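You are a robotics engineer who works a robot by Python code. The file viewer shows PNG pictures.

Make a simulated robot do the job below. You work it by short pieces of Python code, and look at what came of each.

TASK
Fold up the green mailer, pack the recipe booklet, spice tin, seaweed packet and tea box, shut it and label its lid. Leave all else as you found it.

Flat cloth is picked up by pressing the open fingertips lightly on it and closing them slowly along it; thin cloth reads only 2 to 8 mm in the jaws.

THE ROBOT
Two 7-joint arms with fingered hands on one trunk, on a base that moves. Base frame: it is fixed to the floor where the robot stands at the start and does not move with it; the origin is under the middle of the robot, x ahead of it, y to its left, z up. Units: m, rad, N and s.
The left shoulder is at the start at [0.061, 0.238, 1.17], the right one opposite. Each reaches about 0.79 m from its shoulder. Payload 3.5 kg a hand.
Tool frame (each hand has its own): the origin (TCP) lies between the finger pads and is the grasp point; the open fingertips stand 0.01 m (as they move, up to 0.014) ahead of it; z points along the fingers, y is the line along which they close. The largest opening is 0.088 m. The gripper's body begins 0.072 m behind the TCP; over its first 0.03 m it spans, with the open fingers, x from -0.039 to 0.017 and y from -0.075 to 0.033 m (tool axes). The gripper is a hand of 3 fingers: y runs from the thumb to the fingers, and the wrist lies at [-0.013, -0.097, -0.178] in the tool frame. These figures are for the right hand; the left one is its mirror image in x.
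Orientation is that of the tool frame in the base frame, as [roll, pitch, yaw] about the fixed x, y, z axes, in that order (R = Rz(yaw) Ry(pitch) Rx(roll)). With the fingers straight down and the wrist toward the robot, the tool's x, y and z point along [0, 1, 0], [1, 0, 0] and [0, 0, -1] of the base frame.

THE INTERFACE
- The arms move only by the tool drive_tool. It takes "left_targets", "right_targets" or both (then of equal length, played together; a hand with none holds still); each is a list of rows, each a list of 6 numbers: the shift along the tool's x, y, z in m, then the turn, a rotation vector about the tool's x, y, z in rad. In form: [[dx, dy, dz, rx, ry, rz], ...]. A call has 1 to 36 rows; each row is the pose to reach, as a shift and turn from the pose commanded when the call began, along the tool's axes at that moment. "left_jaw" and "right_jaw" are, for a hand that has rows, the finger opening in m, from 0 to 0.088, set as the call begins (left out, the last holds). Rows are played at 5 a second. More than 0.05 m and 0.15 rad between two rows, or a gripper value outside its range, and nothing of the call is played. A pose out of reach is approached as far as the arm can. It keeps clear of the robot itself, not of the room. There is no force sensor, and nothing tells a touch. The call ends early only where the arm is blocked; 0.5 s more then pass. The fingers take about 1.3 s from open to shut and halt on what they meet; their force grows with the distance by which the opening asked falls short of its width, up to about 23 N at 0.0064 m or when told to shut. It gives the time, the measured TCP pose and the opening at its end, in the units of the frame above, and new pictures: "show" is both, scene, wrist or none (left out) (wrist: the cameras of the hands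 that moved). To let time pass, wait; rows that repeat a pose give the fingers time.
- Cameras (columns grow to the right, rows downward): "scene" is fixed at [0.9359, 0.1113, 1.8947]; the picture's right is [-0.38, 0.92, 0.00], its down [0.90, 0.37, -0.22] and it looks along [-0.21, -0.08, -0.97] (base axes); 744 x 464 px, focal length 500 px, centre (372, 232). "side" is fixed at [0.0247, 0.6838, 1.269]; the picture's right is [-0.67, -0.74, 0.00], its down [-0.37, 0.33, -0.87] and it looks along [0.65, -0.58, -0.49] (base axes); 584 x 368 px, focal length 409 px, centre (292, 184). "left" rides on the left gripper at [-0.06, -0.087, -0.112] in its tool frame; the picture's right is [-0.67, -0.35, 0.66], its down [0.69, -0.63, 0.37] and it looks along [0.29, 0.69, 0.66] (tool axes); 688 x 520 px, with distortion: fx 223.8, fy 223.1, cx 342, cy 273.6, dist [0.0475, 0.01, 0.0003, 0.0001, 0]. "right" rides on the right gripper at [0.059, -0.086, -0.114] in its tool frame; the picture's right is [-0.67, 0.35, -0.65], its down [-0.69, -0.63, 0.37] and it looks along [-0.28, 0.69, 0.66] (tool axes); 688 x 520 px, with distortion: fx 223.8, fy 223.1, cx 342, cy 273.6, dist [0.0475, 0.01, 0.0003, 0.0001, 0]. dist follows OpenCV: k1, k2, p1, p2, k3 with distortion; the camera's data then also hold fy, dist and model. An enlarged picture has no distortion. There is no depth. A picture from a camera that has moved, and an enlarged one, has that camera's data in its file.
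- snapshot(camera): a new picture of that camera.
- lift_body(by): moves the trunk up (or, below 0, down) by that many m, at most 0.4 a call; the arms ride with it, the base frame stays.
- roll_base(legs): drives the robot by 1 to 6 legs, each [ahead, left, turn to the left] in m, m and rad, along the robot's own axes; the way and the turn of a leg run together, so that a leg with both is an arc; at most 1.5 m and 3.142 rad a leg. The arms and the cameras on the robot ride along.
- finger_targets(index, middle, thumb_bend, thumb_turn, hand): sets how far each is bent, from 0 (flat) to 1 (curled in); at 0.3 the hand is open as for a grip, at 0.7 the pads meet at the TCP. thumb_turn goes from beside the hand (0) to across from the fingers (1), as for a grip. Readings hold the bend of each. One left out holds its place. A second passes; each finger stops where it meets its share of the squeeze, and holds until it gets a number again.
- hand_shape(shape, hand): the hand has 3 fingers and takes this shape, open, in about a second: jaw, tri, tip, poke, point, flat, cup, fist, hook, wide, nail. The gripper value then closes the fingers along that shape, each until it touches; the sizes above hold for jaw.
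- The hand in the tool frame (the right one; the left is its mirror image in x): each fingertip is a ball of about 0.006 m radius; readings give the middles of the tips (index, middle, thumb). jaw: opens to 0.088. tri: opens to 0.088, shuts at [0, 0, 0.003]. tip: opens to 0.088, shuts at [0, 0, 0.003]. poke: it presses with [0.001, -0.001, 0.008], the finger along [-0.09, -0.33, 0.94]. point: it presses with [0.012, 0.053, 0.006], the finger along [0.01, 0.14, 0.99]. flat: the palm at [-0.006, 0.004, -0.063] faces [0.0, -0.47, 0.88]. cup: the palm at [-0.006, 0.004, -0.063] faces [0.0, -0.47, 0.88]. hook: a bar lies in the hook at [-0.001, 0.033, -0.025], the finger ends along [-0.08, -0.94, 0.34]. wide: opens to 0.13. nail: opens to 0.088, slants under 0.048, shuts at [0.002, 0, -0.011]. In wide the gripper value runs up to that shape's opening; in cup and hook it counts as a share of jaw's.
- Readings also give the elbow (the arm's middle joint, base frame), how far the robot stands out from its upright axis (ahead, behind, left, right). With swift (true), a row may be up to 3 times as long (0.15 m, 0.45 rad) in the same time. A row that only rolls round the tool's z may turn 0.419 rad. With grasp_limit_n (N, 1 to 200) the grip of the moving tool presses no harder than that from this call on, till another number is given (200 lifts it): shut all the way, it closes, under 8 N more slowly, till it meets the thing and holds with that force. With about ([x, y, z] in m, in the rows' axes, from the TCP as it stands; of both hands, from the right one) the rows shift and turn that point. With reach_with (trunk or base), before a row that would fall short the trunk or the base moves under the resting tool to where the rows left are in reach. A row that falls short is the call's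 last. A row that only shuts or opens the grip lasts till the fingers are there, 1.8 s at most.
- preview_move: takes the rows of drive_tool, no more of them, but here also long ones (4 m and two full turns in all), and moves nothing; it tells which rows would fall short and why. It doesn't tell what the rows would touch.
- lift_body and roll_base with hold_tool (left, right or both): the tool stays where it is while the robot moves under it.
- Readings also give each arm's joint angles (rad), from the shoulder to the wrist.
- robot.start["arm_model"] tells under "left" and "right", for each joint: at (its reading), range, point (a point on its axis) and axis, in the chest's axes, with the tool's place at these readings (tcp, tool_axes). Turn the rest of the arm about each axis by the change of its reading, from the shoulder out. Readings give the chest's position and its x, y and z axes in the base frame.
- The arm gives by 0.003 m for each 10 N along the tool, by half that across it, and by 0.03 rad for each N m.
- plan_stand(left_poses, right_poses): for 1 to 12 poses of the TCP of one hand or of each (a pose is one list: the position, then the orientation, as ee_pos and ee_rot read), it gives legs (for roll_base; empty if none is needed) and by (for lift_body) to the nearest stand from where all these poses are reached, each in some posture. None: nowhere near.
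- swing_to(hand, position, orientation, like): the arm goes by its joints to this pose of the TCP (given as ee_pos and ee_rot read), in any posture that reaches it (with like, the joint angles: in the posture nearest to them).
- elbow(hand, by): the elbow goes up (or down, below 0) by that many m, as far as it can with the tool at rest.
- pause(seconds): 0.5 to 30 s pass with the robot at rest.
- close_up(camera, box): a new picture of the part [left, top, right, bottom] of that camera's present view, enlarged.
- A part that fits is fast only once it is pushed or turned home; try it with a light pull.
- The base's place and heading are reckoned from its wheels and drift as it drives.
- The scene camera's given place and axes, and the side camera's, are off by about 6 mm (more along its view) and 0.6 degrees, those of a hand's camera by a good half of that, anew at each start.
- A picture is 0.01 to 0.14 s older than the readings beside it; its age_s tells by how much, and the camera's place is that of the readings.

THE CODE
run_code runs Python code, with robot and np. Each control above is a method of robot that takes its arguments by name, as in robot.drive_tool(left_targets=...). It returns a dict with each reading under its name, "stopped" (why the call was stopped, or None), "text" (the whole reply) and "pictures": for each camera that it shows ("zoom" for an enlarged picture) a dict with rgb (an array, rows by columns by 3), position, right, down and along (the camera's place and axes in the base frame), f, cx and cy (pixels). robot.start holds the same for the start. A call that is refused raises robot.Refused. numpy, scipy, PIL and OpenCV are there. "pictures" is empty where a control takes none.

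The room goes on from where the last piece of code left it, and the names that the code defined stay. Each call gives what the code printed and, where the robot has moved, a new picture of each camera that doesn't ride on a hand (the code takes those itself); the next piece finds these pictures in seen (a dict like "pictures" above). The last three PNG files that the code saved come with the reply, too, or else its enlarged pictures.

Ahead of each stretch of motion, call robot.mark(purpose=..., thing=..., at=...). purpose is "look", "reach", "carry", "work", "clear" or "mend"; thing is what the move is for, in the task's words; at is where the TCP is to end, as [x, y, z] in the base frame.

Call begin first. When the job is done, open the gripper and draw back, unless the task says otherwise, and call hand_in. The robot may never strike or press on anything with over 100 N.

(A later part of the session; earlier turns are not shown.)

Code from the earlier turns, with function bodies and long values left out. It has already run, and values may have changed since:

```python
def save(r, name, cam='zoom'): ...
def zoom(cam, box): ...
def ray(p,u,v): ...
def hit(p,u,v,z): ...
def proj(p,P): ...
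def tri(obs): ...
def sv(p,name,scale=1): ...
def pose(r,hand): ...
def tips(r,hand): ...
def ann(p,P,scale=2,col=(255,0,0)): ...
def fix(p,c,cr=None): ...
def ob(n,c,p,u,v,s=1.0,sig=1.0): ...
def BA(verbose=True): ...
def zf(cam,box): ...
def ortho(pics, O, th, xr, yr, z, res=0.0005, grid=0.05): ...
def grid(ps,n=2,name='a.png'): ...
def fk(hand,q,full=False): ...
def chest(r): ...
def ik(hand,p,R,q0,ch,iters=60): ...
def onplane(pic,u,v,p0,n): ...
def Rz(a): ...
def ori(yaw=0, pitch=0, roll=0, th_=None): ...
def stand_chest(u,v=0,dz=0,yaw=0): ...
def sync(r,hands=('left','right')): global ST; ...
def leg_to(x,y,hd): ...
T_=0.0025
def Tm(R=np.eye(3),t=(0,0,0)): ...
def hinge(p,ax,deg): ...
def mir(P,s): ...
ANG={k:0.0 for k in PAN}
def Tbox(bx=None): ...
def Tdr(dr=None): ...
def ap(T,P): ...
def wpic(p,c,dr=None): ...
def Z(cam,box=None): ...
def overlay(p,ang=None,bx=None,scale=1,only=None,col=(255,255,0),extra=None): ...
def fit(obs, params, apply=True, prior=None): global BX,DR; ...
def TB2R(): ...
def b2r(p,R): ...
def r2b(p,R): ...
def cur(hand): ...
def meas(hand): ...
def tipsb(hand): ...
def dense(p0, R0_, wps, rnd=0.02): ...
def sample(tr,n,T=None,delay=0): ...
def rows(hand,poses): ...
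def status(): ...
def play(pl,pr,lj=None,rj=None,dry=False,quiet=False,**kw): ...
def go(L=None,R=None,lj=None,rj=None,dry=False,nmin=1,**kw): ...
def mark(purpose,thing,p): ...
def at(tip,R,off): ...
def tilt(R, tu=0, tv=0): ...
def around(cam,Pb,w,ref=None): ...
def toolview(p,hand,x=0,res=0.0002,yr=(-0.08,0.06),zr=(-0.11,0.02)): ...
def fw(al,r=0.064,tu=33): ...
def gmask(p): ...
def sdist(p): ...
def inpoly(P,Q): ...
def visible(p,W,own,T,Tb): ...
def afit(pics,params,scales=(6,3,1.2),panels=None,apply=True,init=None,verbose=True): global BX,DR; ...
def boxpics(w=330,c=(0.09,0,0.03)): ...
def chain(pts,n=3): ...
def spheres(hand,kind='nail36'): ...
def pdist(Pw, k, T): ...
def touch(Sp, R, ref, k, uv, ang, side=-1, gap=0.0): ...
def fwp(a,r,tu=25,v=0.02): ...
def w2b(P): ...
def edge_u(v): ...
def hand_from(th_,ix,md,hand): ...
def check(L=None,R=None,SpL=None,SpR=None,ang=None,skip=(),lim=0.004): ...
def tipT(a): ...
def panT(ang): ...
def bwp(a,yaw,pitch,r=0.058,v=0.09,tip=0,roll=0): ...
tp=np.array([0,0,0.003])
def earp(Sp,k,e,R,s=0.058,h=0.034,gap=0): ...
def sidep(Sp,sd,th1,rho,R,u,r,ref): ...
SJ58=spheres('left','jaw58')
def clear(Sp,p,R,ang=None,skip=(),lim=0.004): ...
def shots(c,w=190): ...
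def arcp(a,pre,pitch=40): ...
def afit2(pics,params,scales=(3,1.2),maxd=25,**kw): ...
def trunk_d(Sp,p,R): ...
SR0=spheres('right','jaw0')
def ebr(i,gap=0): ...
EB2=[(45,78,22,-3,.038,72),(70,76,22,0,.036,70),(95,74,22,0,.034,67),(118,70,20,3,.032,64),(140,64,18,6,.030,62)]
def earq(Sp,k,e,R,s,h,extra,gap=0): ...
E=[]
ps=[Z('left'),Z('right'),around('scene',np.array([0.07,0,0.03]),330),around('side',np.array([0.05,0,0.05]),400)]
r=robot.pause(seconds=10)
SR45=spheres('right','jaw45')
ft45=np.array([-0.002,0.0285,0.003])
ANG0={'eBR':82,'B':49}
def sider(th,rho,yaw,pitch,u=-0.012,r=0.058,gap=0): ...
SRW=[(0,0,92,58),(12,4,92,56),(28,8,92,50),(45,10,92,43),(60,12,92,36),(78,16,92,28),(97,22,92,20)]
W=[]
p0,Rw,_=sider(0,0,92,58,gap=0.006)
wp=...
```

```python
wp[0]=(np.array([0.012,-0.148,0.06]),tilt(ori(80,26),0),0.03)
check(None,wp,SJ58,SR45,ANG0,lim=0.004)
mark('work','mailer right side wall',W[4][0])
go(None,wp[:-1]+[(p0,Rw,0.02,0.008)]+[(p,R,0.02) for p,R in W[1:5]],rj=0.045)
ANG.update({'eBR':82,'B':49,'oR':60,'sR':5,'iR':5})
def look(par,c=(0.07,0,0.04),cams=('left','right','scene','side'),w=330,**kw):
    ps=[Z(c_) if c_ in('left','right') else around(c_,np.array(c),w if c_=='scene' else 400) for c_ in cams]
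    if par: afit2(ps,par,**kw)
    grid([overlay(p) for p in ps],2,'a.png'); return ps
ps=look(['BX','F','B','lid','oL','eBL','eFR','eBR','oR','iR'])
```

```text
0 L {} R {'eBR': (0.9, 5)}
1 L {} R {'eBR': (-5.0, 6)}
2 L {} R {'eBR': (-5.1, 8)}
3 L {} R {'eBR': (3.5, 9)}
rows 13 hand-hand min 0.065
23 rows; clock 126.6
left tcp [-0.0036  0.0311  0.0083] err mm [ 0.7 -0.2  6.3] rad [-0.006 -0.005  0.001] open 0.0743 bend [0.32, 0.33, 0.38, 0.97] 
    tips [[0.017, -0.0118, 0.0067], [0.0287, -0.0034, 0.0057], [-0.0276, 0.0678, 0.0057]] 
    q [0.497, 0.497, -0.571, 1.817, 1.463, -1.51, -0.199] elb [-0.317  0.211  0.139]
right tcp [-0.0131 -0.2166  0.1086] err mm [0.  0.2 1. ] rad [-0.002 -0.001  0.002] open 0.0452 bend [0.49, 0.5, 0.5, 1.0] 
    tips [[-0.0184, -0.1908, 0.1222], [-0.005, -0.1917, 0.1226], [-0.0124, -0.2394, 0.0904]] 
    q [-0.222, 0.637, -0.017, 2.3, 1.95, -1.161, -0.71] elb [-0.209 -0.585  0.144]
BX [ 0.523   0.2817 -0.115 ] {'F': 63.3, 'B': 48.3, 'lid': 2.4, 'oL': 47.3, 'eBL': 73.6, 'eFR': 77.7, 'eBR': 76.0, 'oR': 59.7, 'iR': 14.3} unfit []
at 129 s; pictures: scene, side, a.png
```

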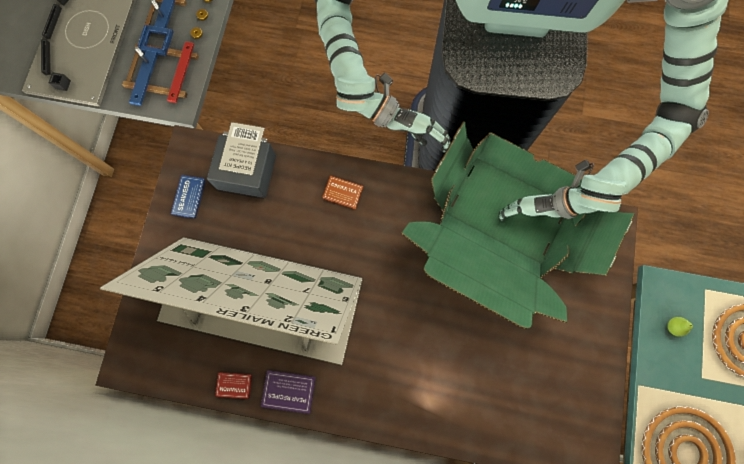

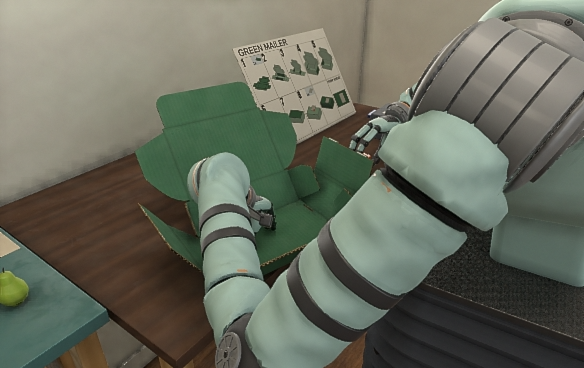

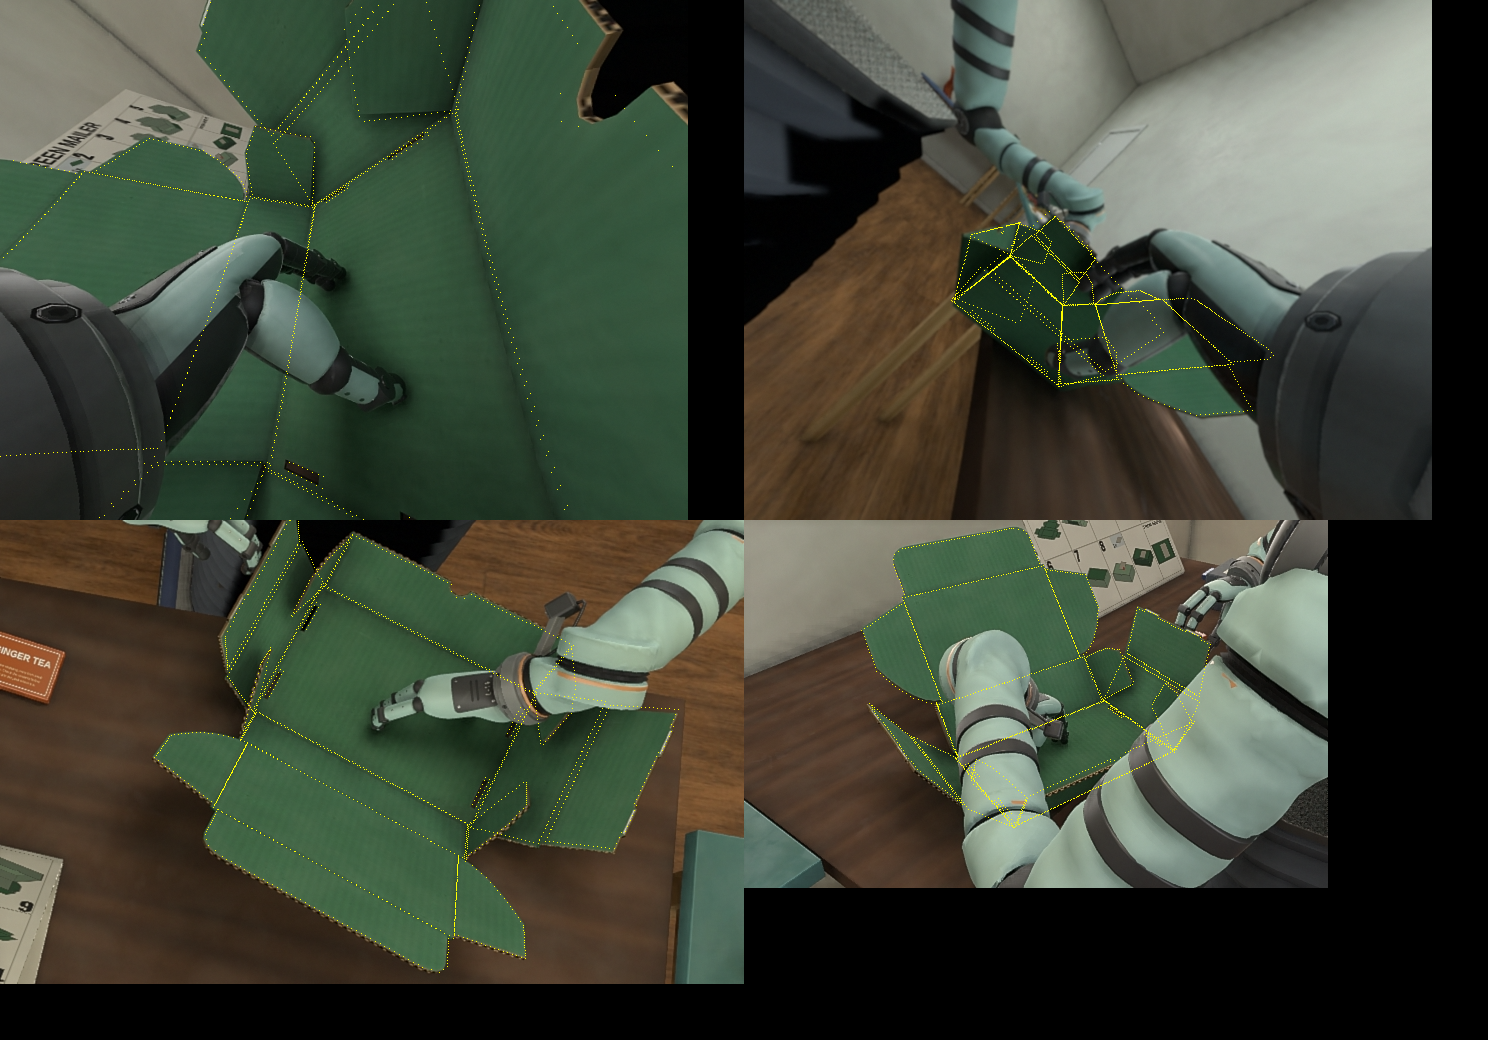

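```python
ANG0={'eBR':76,'B':48}
W=[]
for th,rho,y,pt in [(78,23,94,28),(99,30,96,20)]:
    p,R,an=sider(th,rho,y,pt,r=0.052); W.append((p,R)); print(th,p.round(4),clear(SR45,p,R,an,lim=0.012),trunk_d(SR45,p,R))
mark('work','mailer right side wall',W[-1][0])
go(None,[(p,R,0.016) for p,R in W])
ANG.update({'eBR':108,'eFR':115,'oR':98,'sR':15,'iR':15})
ps=look(['BX','F','B','oL','eBL','eFR','eBR','oR','sR','iR'])
```

```text
78 [-0.0121 -0.1636  0.1209] {'iR': (0.0, 29)} (0.104, 38)
99 [-0.0111 -0.1103  0.1177] {'iR': (0.0, 29)} (0.091, 38)
7 rows; clock 131.8
left tcp [-0.0011  0.0316  0.0082] err mm [0.4 0.1 6.2] rad [-0.005 -0.007 -0.001] open 0.0738 bend [0.32, 0.33, 0.38, 0.97] 
    tips [[0.0194, -0.0113, 0.0066], [0.0312, -0.0029, 0.0056], [-0.0249, 0.0679, 0.0065]] 
    q [0.497, 0.499, -0.571, 1.819, 1.464, -1.511, -0.201] elb [-0.315  0.212  0.141]
right tcp [-0.0131 -0.1107  0.1192] err mm [-2.1 -0.4  1.6] rad [-0.    -0.003  0.001] open 0.0448 bend [0.5, 0.5, 0.5, 1.0] 
    tips [[-0.0211, -0.0838, 0.125], [-0.0071, -0.0824, 0.126], [-0.0103, -0.1375, 0.108]] 
    q [0.279, 0.606, -0.414, 2.313, 1.456, -1.349, 0.0] elb [-0.077 -0.506  0.136]
BX [ 0.5252  0.2813 -0.1153] {'F': 60.2, 'B': 48.9, 'oL': 47.2, 'eBL': 74.0, 'eFR': 116.8, 'eBR': 113.0, 'oR': 110.2, 'sR': 4.7, 'iR': 4.5} unfit []
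at 134 s; pictures: scene, side, a.png
```

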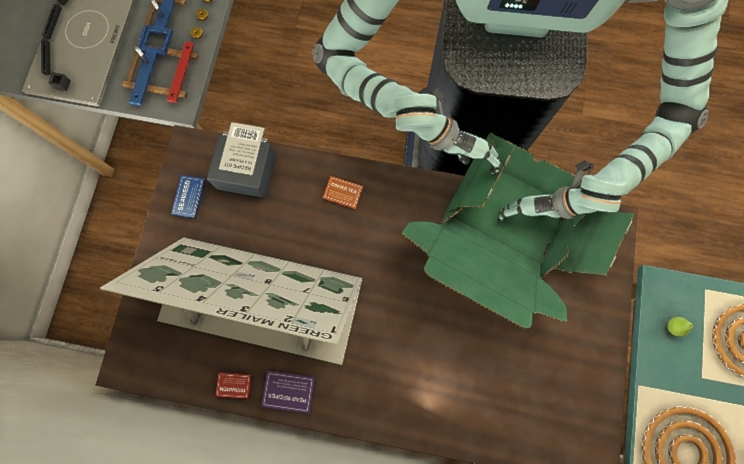

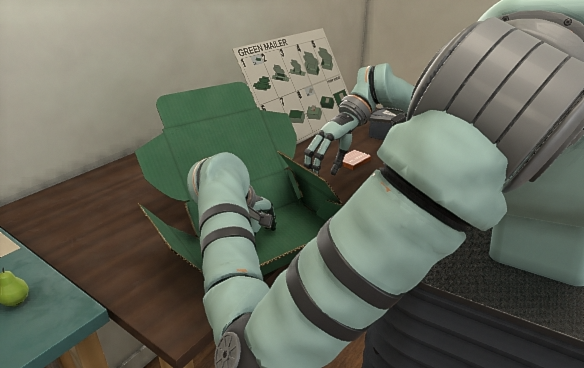

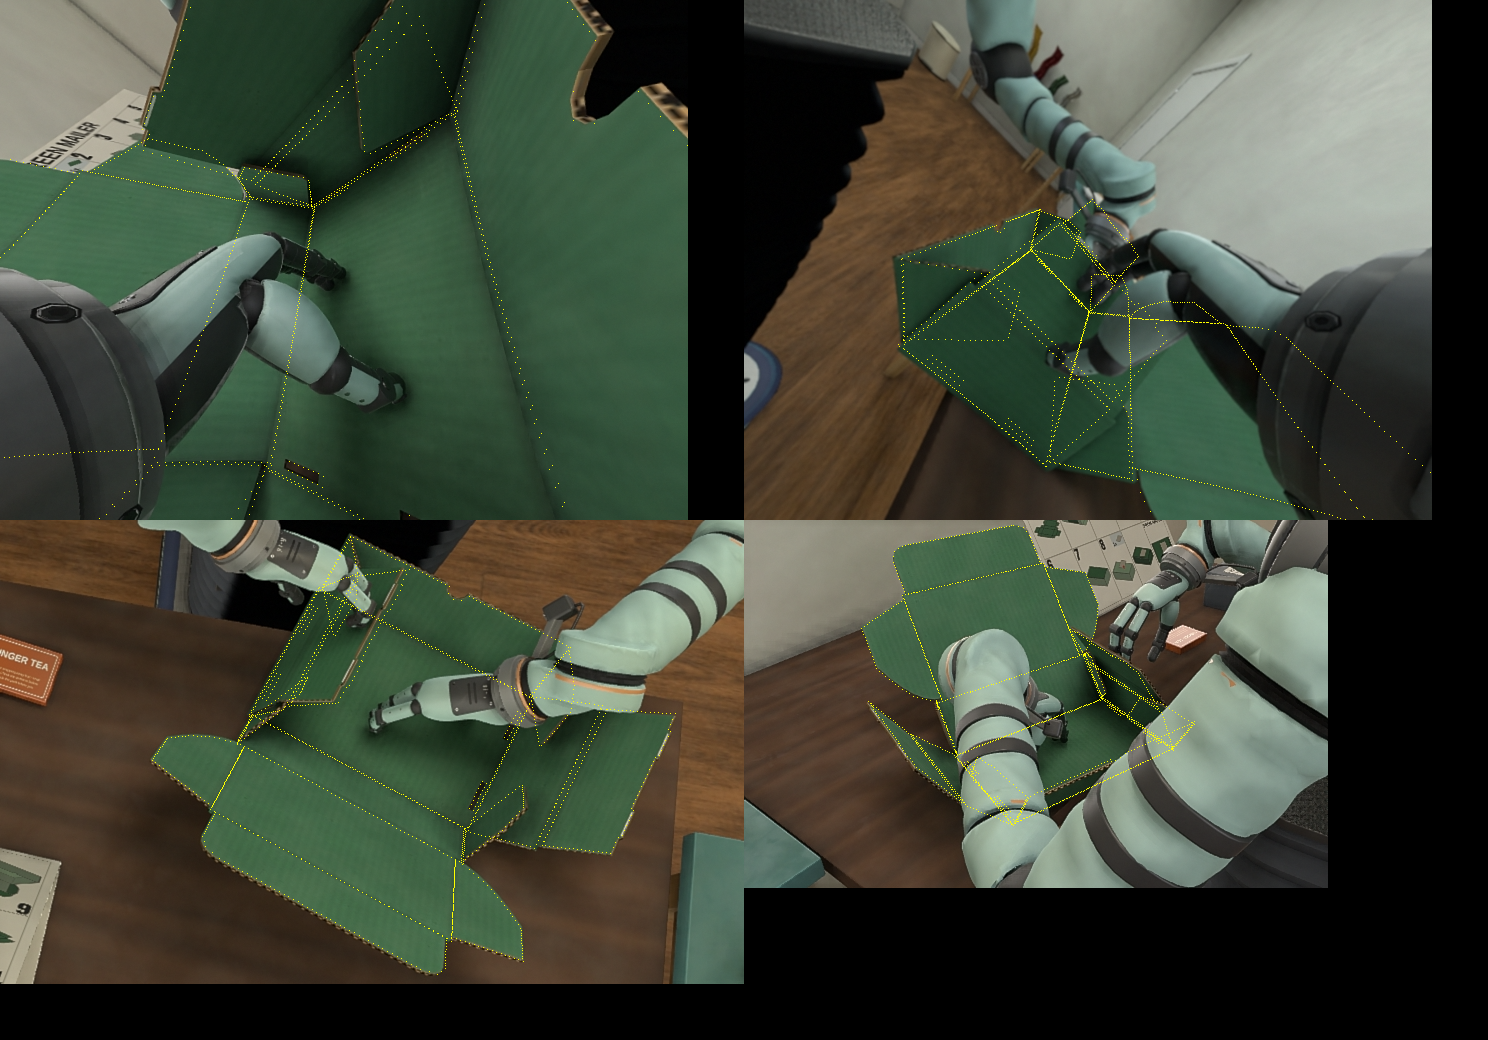

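```python
REST={'oR':58,'sR':3,'iR':3,'eBR':77,'eFR':80,'B':48,'F':60}
T90=panT({**ANG,'B':90,'eBR':90})['eBR']
Rrel=T90[:3,:3].T@tilt(ori(90,0),4)
SP,HP=0.040,0.048
def earpinch(B,e,back=0):
    T=panT({**ANG,'B':B,'eBR':e})['eBR']; R=T[:3,:3]@Rrel
    return ap(T,[0.079+HP,-(0.1205+SP),-T_/2])-R[:,2]*back,R
SR26=spheres('right','jaw26'); SR3=spheres('right','jaw3')
for back in(0.08,0.06,0.04,0.02,0):
    p,R=earpinch(48,80,back); print('app',back,p.round(4),clear(SR26,p,R,REST,lim=0.015))
for B,e in((48,80),(60,85),(70,88),(80,90),(88,90),(92,90)):
    p,R=earpinch(B,e); print(B,p.round(4),clear(SR3,p,R,{**REST,'B':B,'eBR':e},skip=('eBR',),lim=0.02),trunk_d(SR3,p,R))
pa,Ra=earpinch(48,80,0.09); print(pa)
Rc=cur('right')[1]
wp=[(np.array([-0.005,-0.125,0.175]),ori(94,12),0.03),(np.array([0.05,-0.132,0.185]),tilt(ori(88,4),-18),0.04),(pa,Ra,0.035),(earpinch(48,80,0.03)[0],Ra,0.02),(earpinch(48,80)[0],Ra,0.012)]
check(None,wp,SJ58,SR26,REST,lim=0.008)
go(None,wp+[earpinch(B,e)+(0.012,) for B,e in((60,85),(70,88),(80,90),(88,90))],dry=True)
```

```text
app 0.08 [ 0.1312 -0.1284  0.1238] {'fR': (12.8, 35)}
app 0.06 [ 0.1188 -0.1282  0.108 ] {'fR': (-2.5, 35)}
app 0.04 [ 0.1065 -0.1279  0.0923] {'fR': (-11.5, 35)}
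app 0.02 [ 0.0942 -0.1277  0.0765] {'eBR': (10.1, 9), 'fR': (-12.9, 36)}
app 0 [ 0.0818 -0.1274  0.0608] {'eBR': (10.1, 9), 'oR': (3.7, 9), 'sR': (10.4, 8), 'iR': (13.1, 7), 'fR': (-13.7, 36)}
48 [ 0.0818 -0.1274  0.0608] {'lid': (19.2, 33), 'oR': (13.3, 9), 'sR': (17.8, 7), 'iR': (19.4, 6), 'fR': (-13.7, 36)} (0.251, 19)
60 [ 0.0685 -0.124   0.0602] {'lid': (18.5, 33), 'oR': (16.0, 9), 'sR': (18.1, 6), 'iR': (19.0, 5), 'fR': (-9.5, 36)} (0.223, 38)
70 [ 0.0579 -0.1219  0.0575] {'lid': (18.0, 33), 'oR': (16.3, 9), 'sR': (19.5, 6), 'iR': (16.9, 35), 'fR': (-6.7, 36)} (0.185, 38)
80 [ 0.0479 -0.1205  0.053 ] {'lid': (17.7, 33), 'oR': (15.1, 9), 'sR': (19.8, 6), 'iR': (9.4, 35), 'fR': (-4.8, 36)} (0.149, 38)
88 [ 0.0407 -0.1205  0.0481] {'lid': (17.7, 33), 'oR': (12.5, 9), 'sR': (17.6, 5), 'iR': (6.8, 35), 'fR': (-4.8, 36)} (0.125, 38)
92 [ 0.0373 -0.1205  0.0453] {'lid': (17.7, 33), 'oR': (11.1, 9), 'sR': (16.7, 5), 'iR': (4.6, 38), 'fR': (-4.8, 36)} (0.114, 38)
[ 0.1373 -0.1285  0.1316]
19 L {} R {'fR': (8.0, 35)}
20 L {} R {'fR': (0.5, 35)}
21 L {} R {'fR': (-5.7, 35)}
22 L {} R {'fR': (-10.2, 35)}
23 L {} R {'fR': (-11.7, 35)}
24 L {} R {'fR': (-11.9, 35)}
25 L {} R {'fR': (-12.3, 36)}
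26 L {} R {'fR': (-13.2, 36)}
27 L {} R {'fR': (-13.4, 36)}
28 L {} R {'oR': (6.9, 9), 'fR': (-13.6, 36)}
29 L {} R {'oR': (3.7, 9), 'fR': (-13.7, 36)}
rows 15 hand-hand min 0.1
34 rows every row is in reach
right fingertips at the last pose, as now bent (base frame): [[0.545, 0.19, 0.829], [0.559, 0.187, 0.828], [0.544, 0.132, 0.83]]
at 137 s; pictures: scene, side
```

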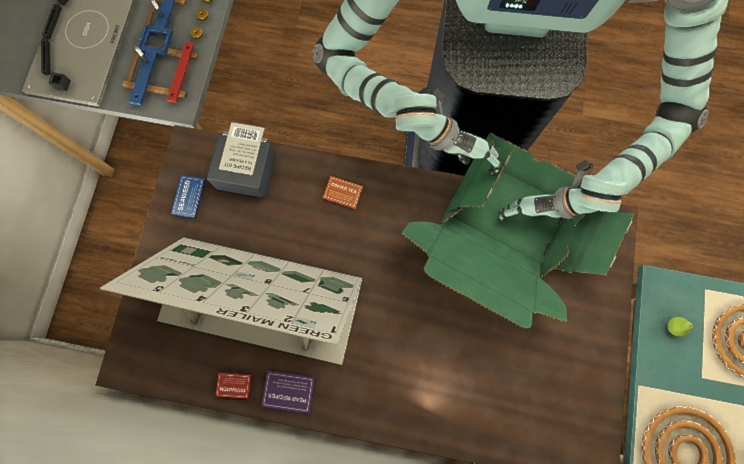

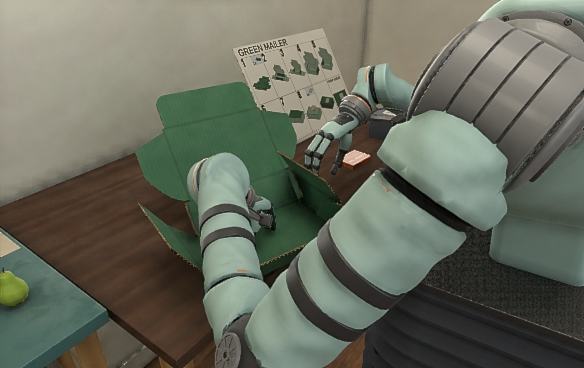

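```python
Rrel=T90[:3,:3].T@tilt(ori(90,0),8)
SP,HP=0.052,0.046
for back in(0.08,0.06,0.04,0.02,0):
    p,R=earpinch(48,83,back); print('app',back,p.round(4),clear(SR26,p,R,REST,lim=0.015))
for B,e in((48,83),(60,87),(70,89),(80,90),(88,90),(92,90)):
    p,R=earpinch(B,e); print(B,p.round(4),clear(SR3,p,R,{**REST,'B':B,'eBR':e},skip=('eBR',),lim=0.02),trunk_d(SR3,p,R))
pa,Ra=earpinch(48,83,0.075); print(pa)
wp=[(np.array([-0.002,-0.122,0.172]),ori(94,12),0.03),(np.array([0.05,-0.128,0.178]),tilt(ori(88,4),-16),0.04),(pa,Ra,0.035),(earpinch(48,83,0.03)[0],Ra,0.02),(earpinch(48,83)[0],Ra,0.012)]
check(None,wp,SJ58,SR26,REST,lim=0.008)
# wall free edge height while it springs back vs fingertips
tr=dense(*cur('right'),wp)
for p,R in sample(tr,14)[:8]: print(p.round(3),[ (th,clear(SR26,p,R,{**REST,'oR':th},lim=0.0).get('iR')) for th in (105,90,75)])
```

```text
app 0.08 [ 0.1162 -0.1282  0.1337] {}
app 0.06 [ 0.105  -0.1279  0.1172] {}
app 0.04 [ 0.0938 -0.1275  0.1006] {'eBR': (14.1, 9), 'fR': (13.9, 35)}
app 0.02 [ 0.0826 -0.1272  0.084 ] {'eBR': (6.5, 9), 'fR': (11.7, 36)}
app 0 [ 0.0714 -0.1268  0.0675] {'eBR': (6.7, 9), 'oR': (7.7, 9), 'sR': (9.2, 8), 'iR': (10.3, 7), 'fR': (9.7, 36)}
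48 [ 0.0714 -0.1268  0.0675] {'oR': (17.4, 9), 'sR': (18.2, 7), 'iR': (18.4, 6), 'fR': (9.7, 36)} (0.242, 19)
60 [ 0.057  -0.1232  0.0646] {'oR': (18.9, 9), 'fR': (13.5, 36)} (0.199, 38)
70 [ 0.0459 -0.1214  0.0598] {'oR': (17.9, 9), 'iR': (12.2, 35), 'fR': (15.3, 35)} (0.162, 38)
80 [ 0.0358 -0.1205  0.0531] {'oR': (15.2, 9), 'sR': (19.8, 6), 'iR': (9.5, 35), 'fR': (16.2, 35)} (0.128, 38)
88 [ 0.0286 -0.1205  0.0465] {'oR': (11.7, 9), 'sR': (17.0, 5), 'iR': (5.7, 38), 'fR': (16.2, 35)} (0.105, 38)
92 [ 0.0254 -0.1205  0.0429] {'oR': (9.8, 9), 'sR': (15.7, 4), 'iR': (-1.9, 38), 'fR': (16.2, 35)} (0.094, 38)
[ 0.1134 -0.1281  0.1296]
20 L {} R {'eBR': (7.6, 9)}
21 L {} R {'eBR': (6.4, 9)}
22 L {} R {'eBR': (6.5, 9)}
23 L {} R {'eBR': (6.6, 9)}
24 L {} R {'eBR': (6.7, 9)}
25 L {} R {'eBR': (6.7, 9), 'oR': (7.7, 9)}
rows 13 hand-hand min 0.1
[-0.01  -0.113  0.133] [(105, None), (90, None), (75, (-0.0, 4))]
[-0.005 -0.119  0.158] [(105, None), (90, None), (75, None)]
[ 0.009 -0.123  0.173] [(105, None), (90, None), (75, None)]
[ 0.026 -0.125  0.175] [(105, None), (90, None), (75, None)]
[ 0.044 -0.127  0.177] [(105, None), (90, None), (75, None)]
[ 0.062 -0.128  0.168] [(105, None), (90, None), (75, None)]
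[ 0.08  -0.128  0.155] [(105, None), (90, (-0.5, 19)), (75, None)]
[ 0.097 -0.128  0.142] [(105, None), (90, None), (75, None)]
at 137 s; pictures: none, as the robot has not moved
```

```python
mark('reach','mailer back-right ear',earpinch(48,83)[0])
go(None,wp[:3]+[(earpinch(48,83,0.048)[0],Ra,0.02)],rj=0.026)
ANG.update(REST)
ps=look(['BX','F','B','oL','eBL','eFR','eBR','oR','iR'])
```

```text
10 rows; clock 139.9
left tcp [-0.0033  0.0316  0.0082] err mm [0.5 0.  6.2] rad [-0.005 -0.008 -0.001] open 0.0739 bend [0.32, 0.33, 0.38, 0.97] 
    tips [[0.0172, -0.0112, 0.0067], [0.0289, -0.0029, 0.0057], [-0.0278, 0.0678, 0.0069]] 
    q [0.496, 0.499, -0.571, 1.822, 1.464, -1.51, -0.199] elb [-0.319  0.213  0.139]
right tcp [ 0.0985 -0.1279  0.107 ] err mm [ 0.2 -0.2 -0.2] rad [ 0.002 -0.002  0.001] open 0.0277 bend [0.58, 0.58, 0.56, 1.0] 
    tips [[0.0913, -0.11, 0.1094], [0.1026, -0.1079, 0.101], [0.0994, -0.148, 0.1036]] 
    q [0.761, 0.677, -0.515, 1.489, 2.299, -1.759, 0.056] elb [ 0.034 -0.45   0.21 ]
BX [ 0.526   0.281  -0.1131] {'F': 59.5, 'B': 48.4, 'oL': 47.1, 'eBL': 73.9, 'eFR': 78.5, 'eBR': 76.7, 'oR': 56.6, 'iR': -1.9} unfit []
at 142 s; pictures: scene, side, a.png
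```

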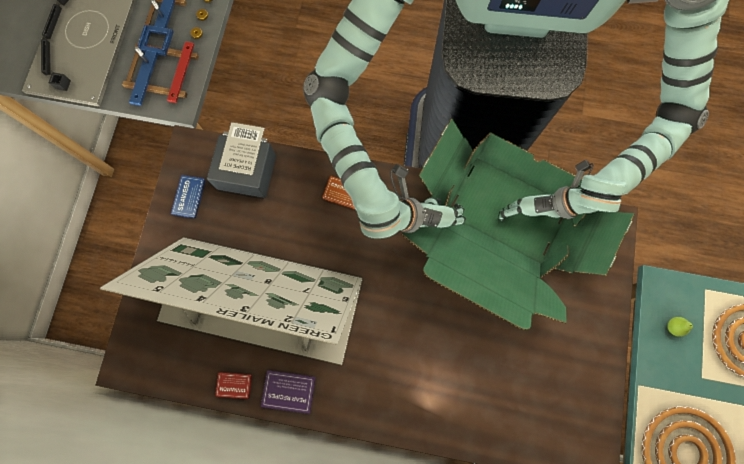

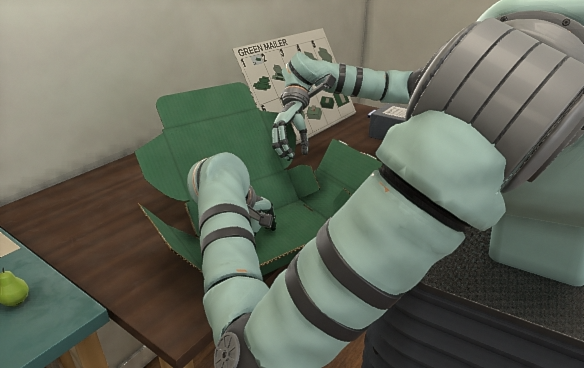

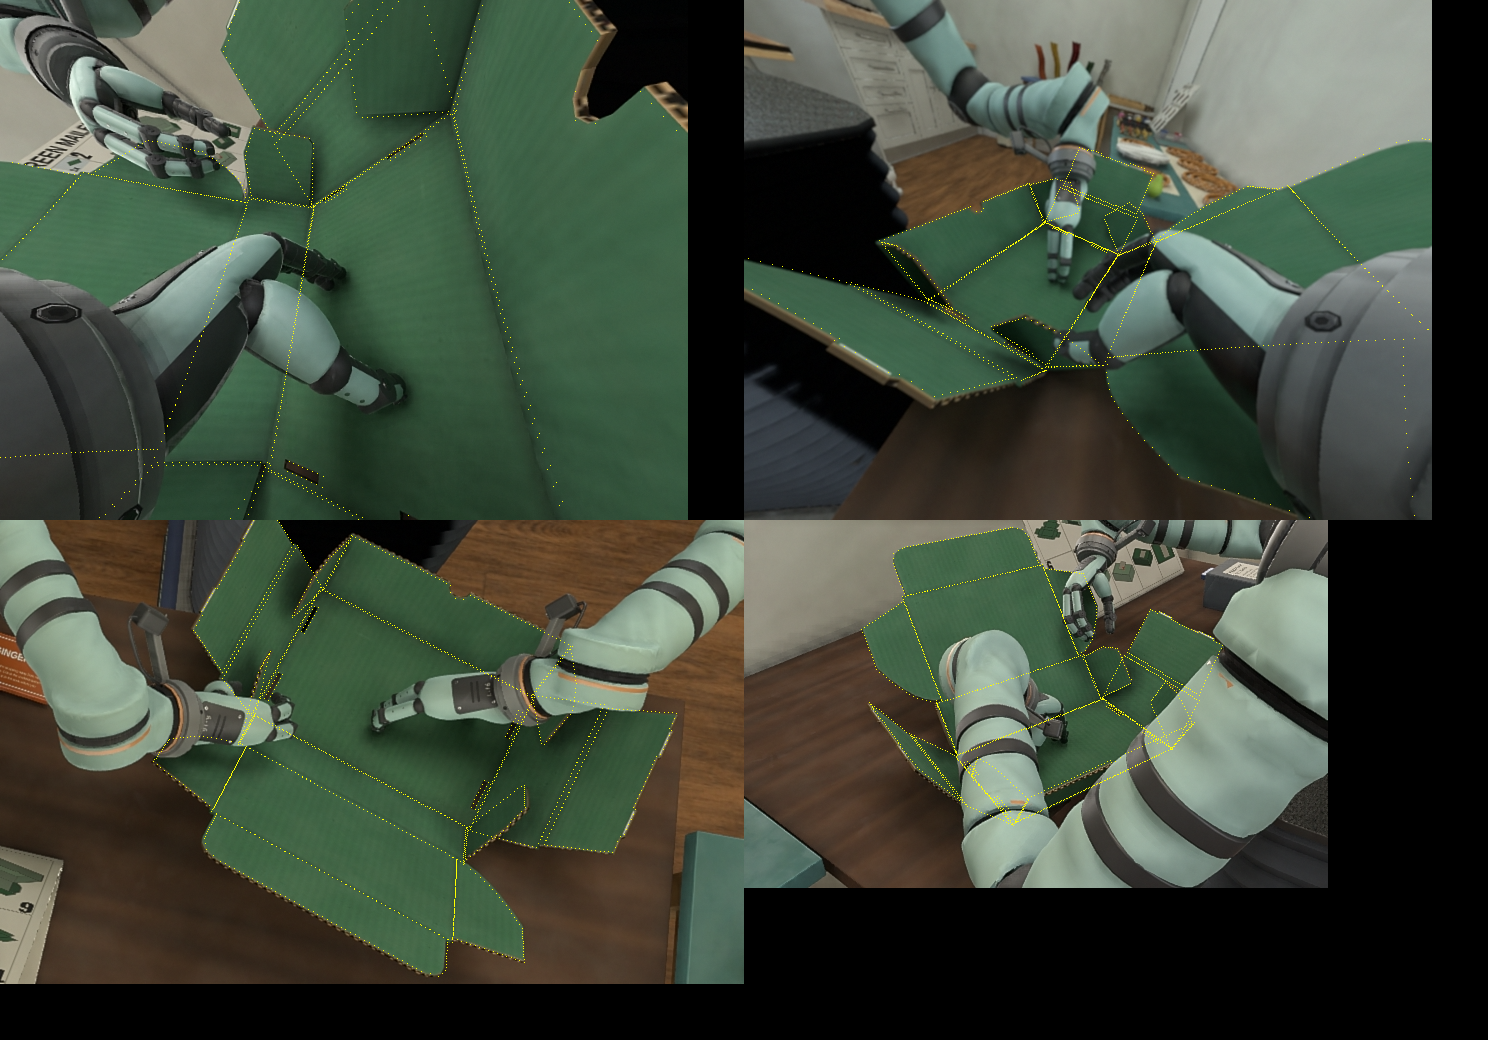

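```python
p,R=earpinch(48.4,82)
go(None,[(p,R,0.016)],quiet=True)
r=play(None,[(p,R)],rj=0.0)
mark('work','mailer back wall',earpinch(87,90)[0])
go(None,[earpinch(B,e)+(0.014,0.005) for B,e in((55,86),(62,88),(70,89),(79,90),(87,90))])
ANG.update({'B':87,'eBR':90,'eBL':84,'oL':45})
ps=look(['BX','F','B','lid','oL','eBL','eFR','eBR','oR'])
```

```text
1 rows; clock 147.6
left tcp [-0.0041  0.0318  0.0085] err mm [0.5 0.  6.5] rad [-0.011 -0.01   0.001] open 0.0744 bend [0.32, 0.33, 0.38, 0.97] 
    tips [[0.0164, -0.0111, 0.0072], [0.0287, -0.0036, 0.0059], [-0.0285, 0.0679, 0.0069]] 
    q [0.492, 0.499, -0.567, 1.824, 1.464, -1.506, -0.201] elb [-0.318  0.214  0.14 ]
right tcp [ 0.0697 -0.128   0.0679] err mm [-1.3 -0.2  0.6] rad [-0.003 -0.    -0.001] open 0.0002 bend [0.71, 0.71, 0.69, 1.0] 
    tips [[0.0645, -0.1262, 0.0684], [0.0752, -0.1235, 0.0603], [0.0685, -0.1354, 0.0651]] 
    q [0.654, 0.627, -0.501, 1.532, 2.204, -1.726, 0.002] elb [ 0.011 -0.454  0.184]
17 rows; clock 151.6
left tcp [-0.0042  0.0318  0.0083] err mm [0.4 0.  6.3] rad [-0.01  -0.01   0.001] open 0.074 bend [0.32, 0.33, 0.38, 0.97] 
    tips [[0.0163, -0.0111, 0.007], [0.0279, -0.0036, 0.007], [-0.0286, 0.0679, 0.0068]] 
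    q [0.494, 0.499, -0.569, 1.822, 1.464, -1.506, -0.199] elb [-0.318  0.214  0.14 ]
right tcp [ 0.0278 -0.1204  0.0489] err mm [-1.6  0.1  1.5] rad [-0.001 -0.003  0.004] open 0.0002 bend [0.71, 0.71, 0.69, 1.0] 
    tips [[0.0236, -0.1182, 0.0454], [0.0384, -0.1179, 0.0471], [0.0295, -0.1277, 0.047]] 
    q [0.417, 0.609, -0.59, 2.152, 1.23, -1.538, 0.218] elb [-0.049 -0.483  0.144]
BX [ 0.5253  0.2803 -0.1198] {'F': 59.7, 'B': 82.2, 'lid': 6.0, 'oL': 45.1, 'eBL': 71.5, 'eFR': 82.0, 'eBR': 87.2, 'oR': 57.1} unfit []
at 154 s; pictures: scene, side, a.png
```

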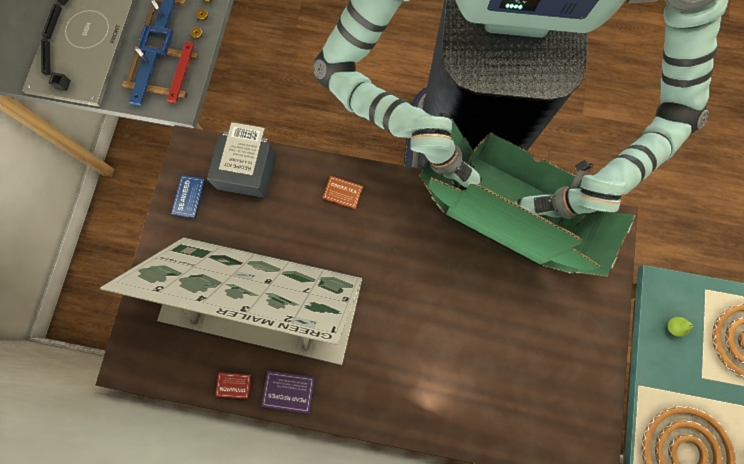

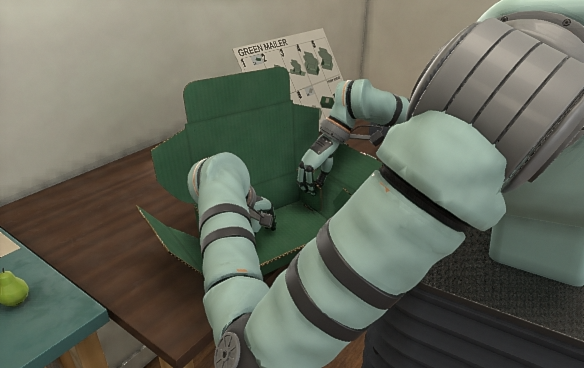

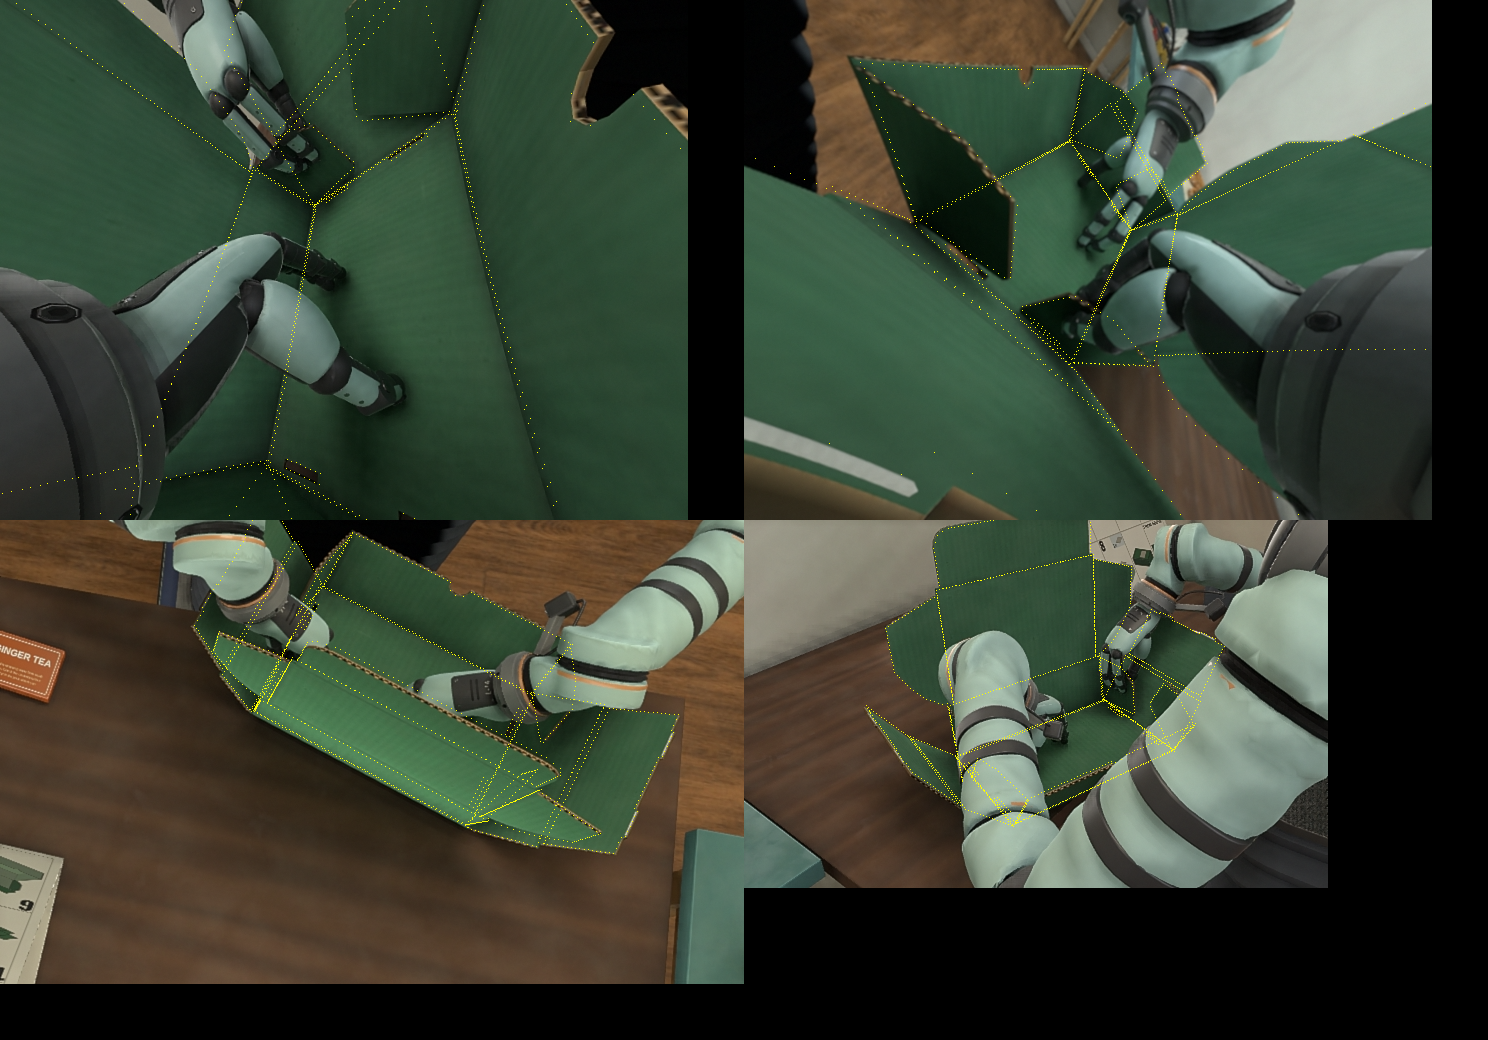

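```python
ANG['lid']=0.5; ANG['B']=86.5; ANG['eBL']=84
ps=[Z('left',(120,340,440,520)),Z('right',(250,40,490,260)),Z('side',(120,170,300,300)),Z('scene',(520,190,650,290))]
afit2(ps,['B','eBL','oL','iL','eFL'])
grid([overlay(p) for p in ps],2,'a.png'); grid(ps,2,'b.png')
```

```text
BX [ 0.5253  0.2803 -0.1198] {'B': 85.8, 'eBL': 72.5, 'oL': 42.9, 'iL': 8.7, 'eFL': 69.7} unfit []
at 158 s; pictures: a.png, b.png
```

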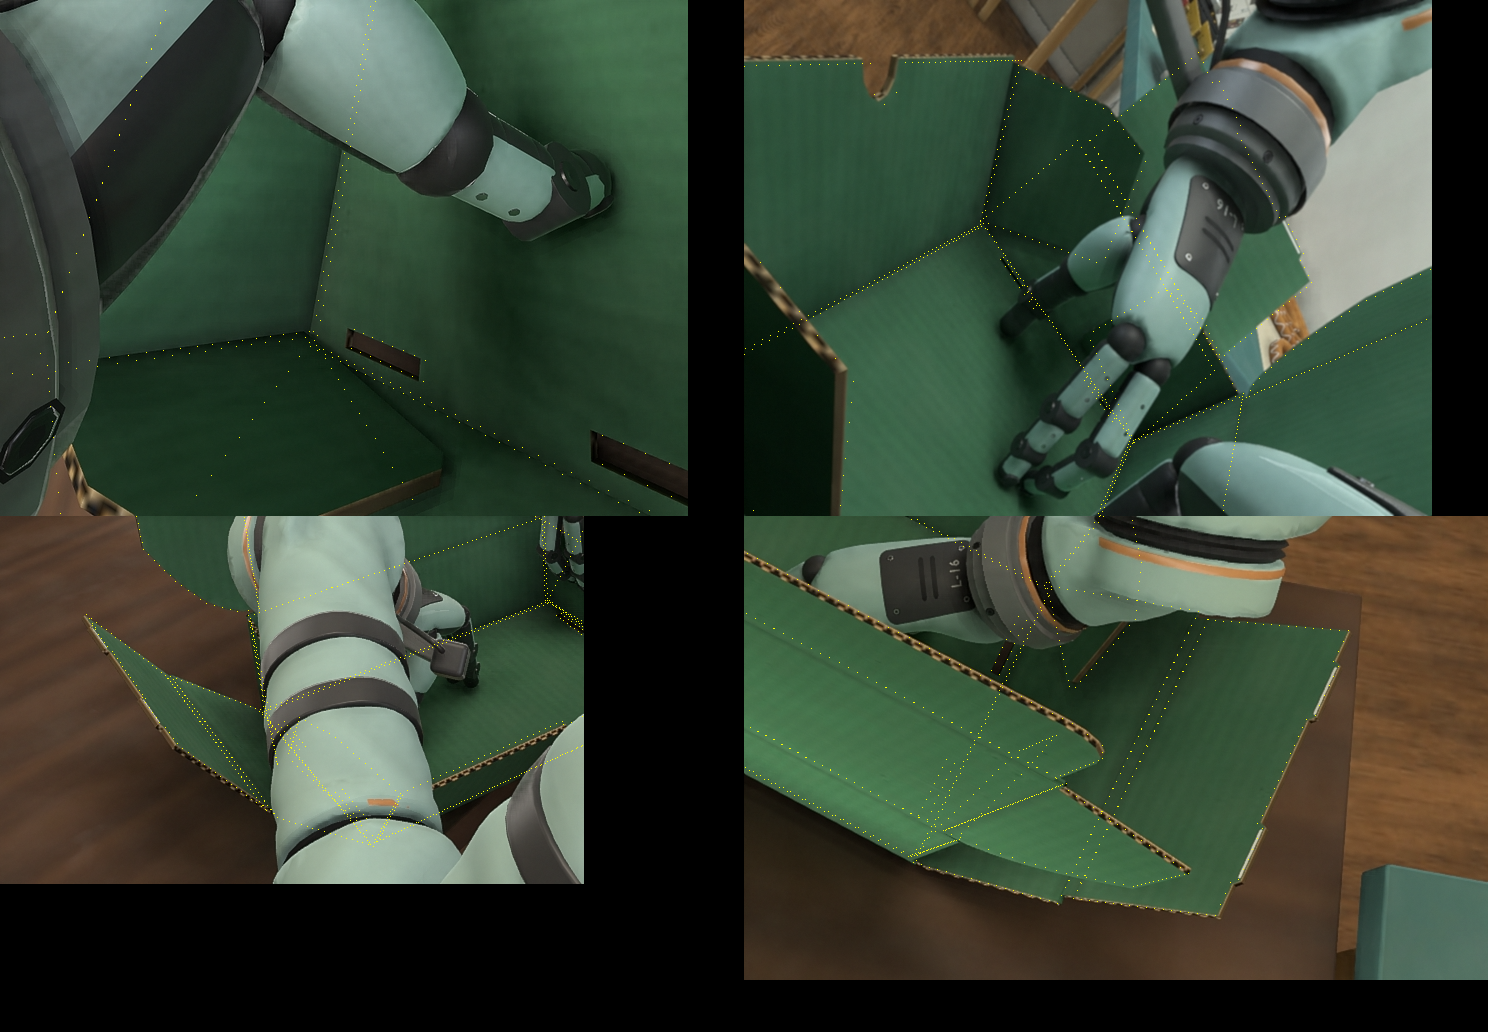

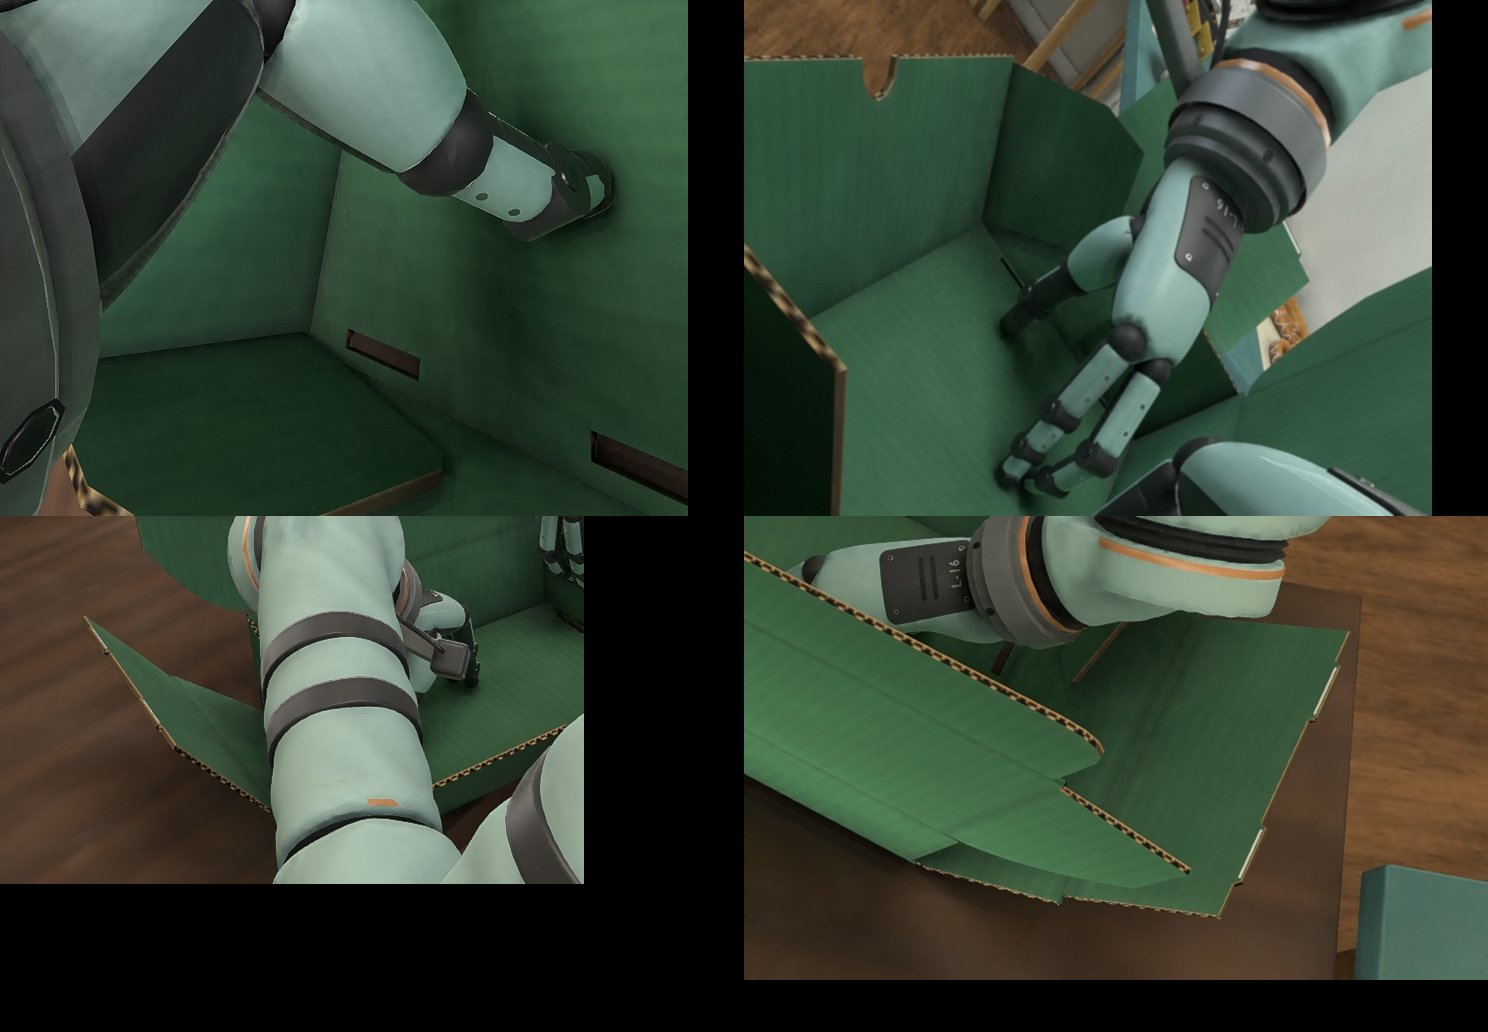

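```python
def SpJ(hand,w): return spheres(hand,'jaw%d'%round(w*1000))
def ftip(hand,w): return np.array([0.002 if hand=='left' else -0.002,0.006+0.495*w,0.003])
def ttip(w): return np.array([0,-0.007-0.489*w,0.003-0.023*w])
def wall_an(sd,th,rho): return {'o'+sd:th,'s'+sd:rho/2,'i'+sd:rho/2}
def fpose(hand,w,th,rho,u,r,yaw,pitch,roll,extra={},gap=0):
    sd='L' if hand=='left' else 'R'; s=1 if sd=='L' else -1
    an={**wall_an(sd,th,rho),**extra}; R=ori(yaw,pitch,roll); Sp=SpJ(hand,w)
    p,R=touch(Sp[10:30],R,ftip(hand,w),'i'+sd,(u,s*(0.2055+r)),an,gap=gap); return p,R,an
print(np.round(SpJ('left',0.086)[[0,9,10,19,20,29,30]],3))
def rep(hand,w,p,R,an,lim=0.01):
    print('  tcp',p.round(4),'f',(p+R@ftip(hand,w)).round(3),'t',(p+R@ttip(w)).round(3),clear(SpJ(hand,w),p,R,an,lim=lim),trunk_d(SpJ(hand,w),p,R))
ANG.update({'oL':44,'sL':7,'iL':7,'B':86})
A_=[(44,14,-48,36,-18),(58,15,-45,36,-16),(72,16,-40,36,-14),(88,20,-32,38,-12),(89,40,-22,38,-10),(89,62,-16,33,-8)]
for th,rho,y,pt,ro in A_:
    print(th,rho); p,R,an=fpose('left',0.086,th,rho,-0.043,0.046,y,pt,ro,{'eFL':max(72,th+3+max(0,rho-30)*0.5),'eBL':88}); rep('left',0.086,p,R,an)
```

```text
[[-0.012 -0.026 -0.08   0.014]
 [ 0.    -0.049  0.001  0.006]
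 [-0.008  0.026 -0.066  0.008]
 [-0.005  0.048  0.002  0.006]
 [ 0.009  0.026 -0.066  0.008]
 [ 0.009  0.049  0.003  0.006]
 [-0.006  0.015 -0.072  0.012]]
44 14
  tcp [-0.0714  0.2454  0.0639] f [-0.043  0.215  0.09 ] t [-0.098  0.274  0.034] {'iL': (0.0, 19)} (0.311, 19)
58 15
  tcp [-0.073   0.2184  0.0838] f [-0.043  0.19   0.11 ] t [-0.101  0.246  0.054] {'iL': (0.0, 19)} (0.292, 19)
72 16
  tcp [-0.0754  0.1863  0.0967] f [-0.043  0.161  0.123] t [-0.106  0.211  0.067] {'iL': (0.0, 19)} (0.268, 38)
88 20
  tcp [-0.0779  0.1419  0.1006] f [-0.043  0.122  0.128] t [-0.11   0.162  0.07 ] {'iL': (0.0, 19)} (0.2, 38)
89 40
  tcp [-0.0809  0.1159  0.0956] f [-0.043  0.102  0.123] t [-0.116  0.13   0.065] {'F': (3.3, 9), 'eFL': (2.5, 9), 'iL': (0.0, 19)} (0.142, 38)
89 62
  tcp [-0.0843  0.0959  0.0864] f [-0.043  0.086  0.11 ] t [-0.123  0.107  0.059] {'F': (0.5, 9), 'eFL': (8.3, 9), 'iL': (0.0, 19)} (0.101, 38)
at 158 s; pictures: none, as the robot has not moved
```

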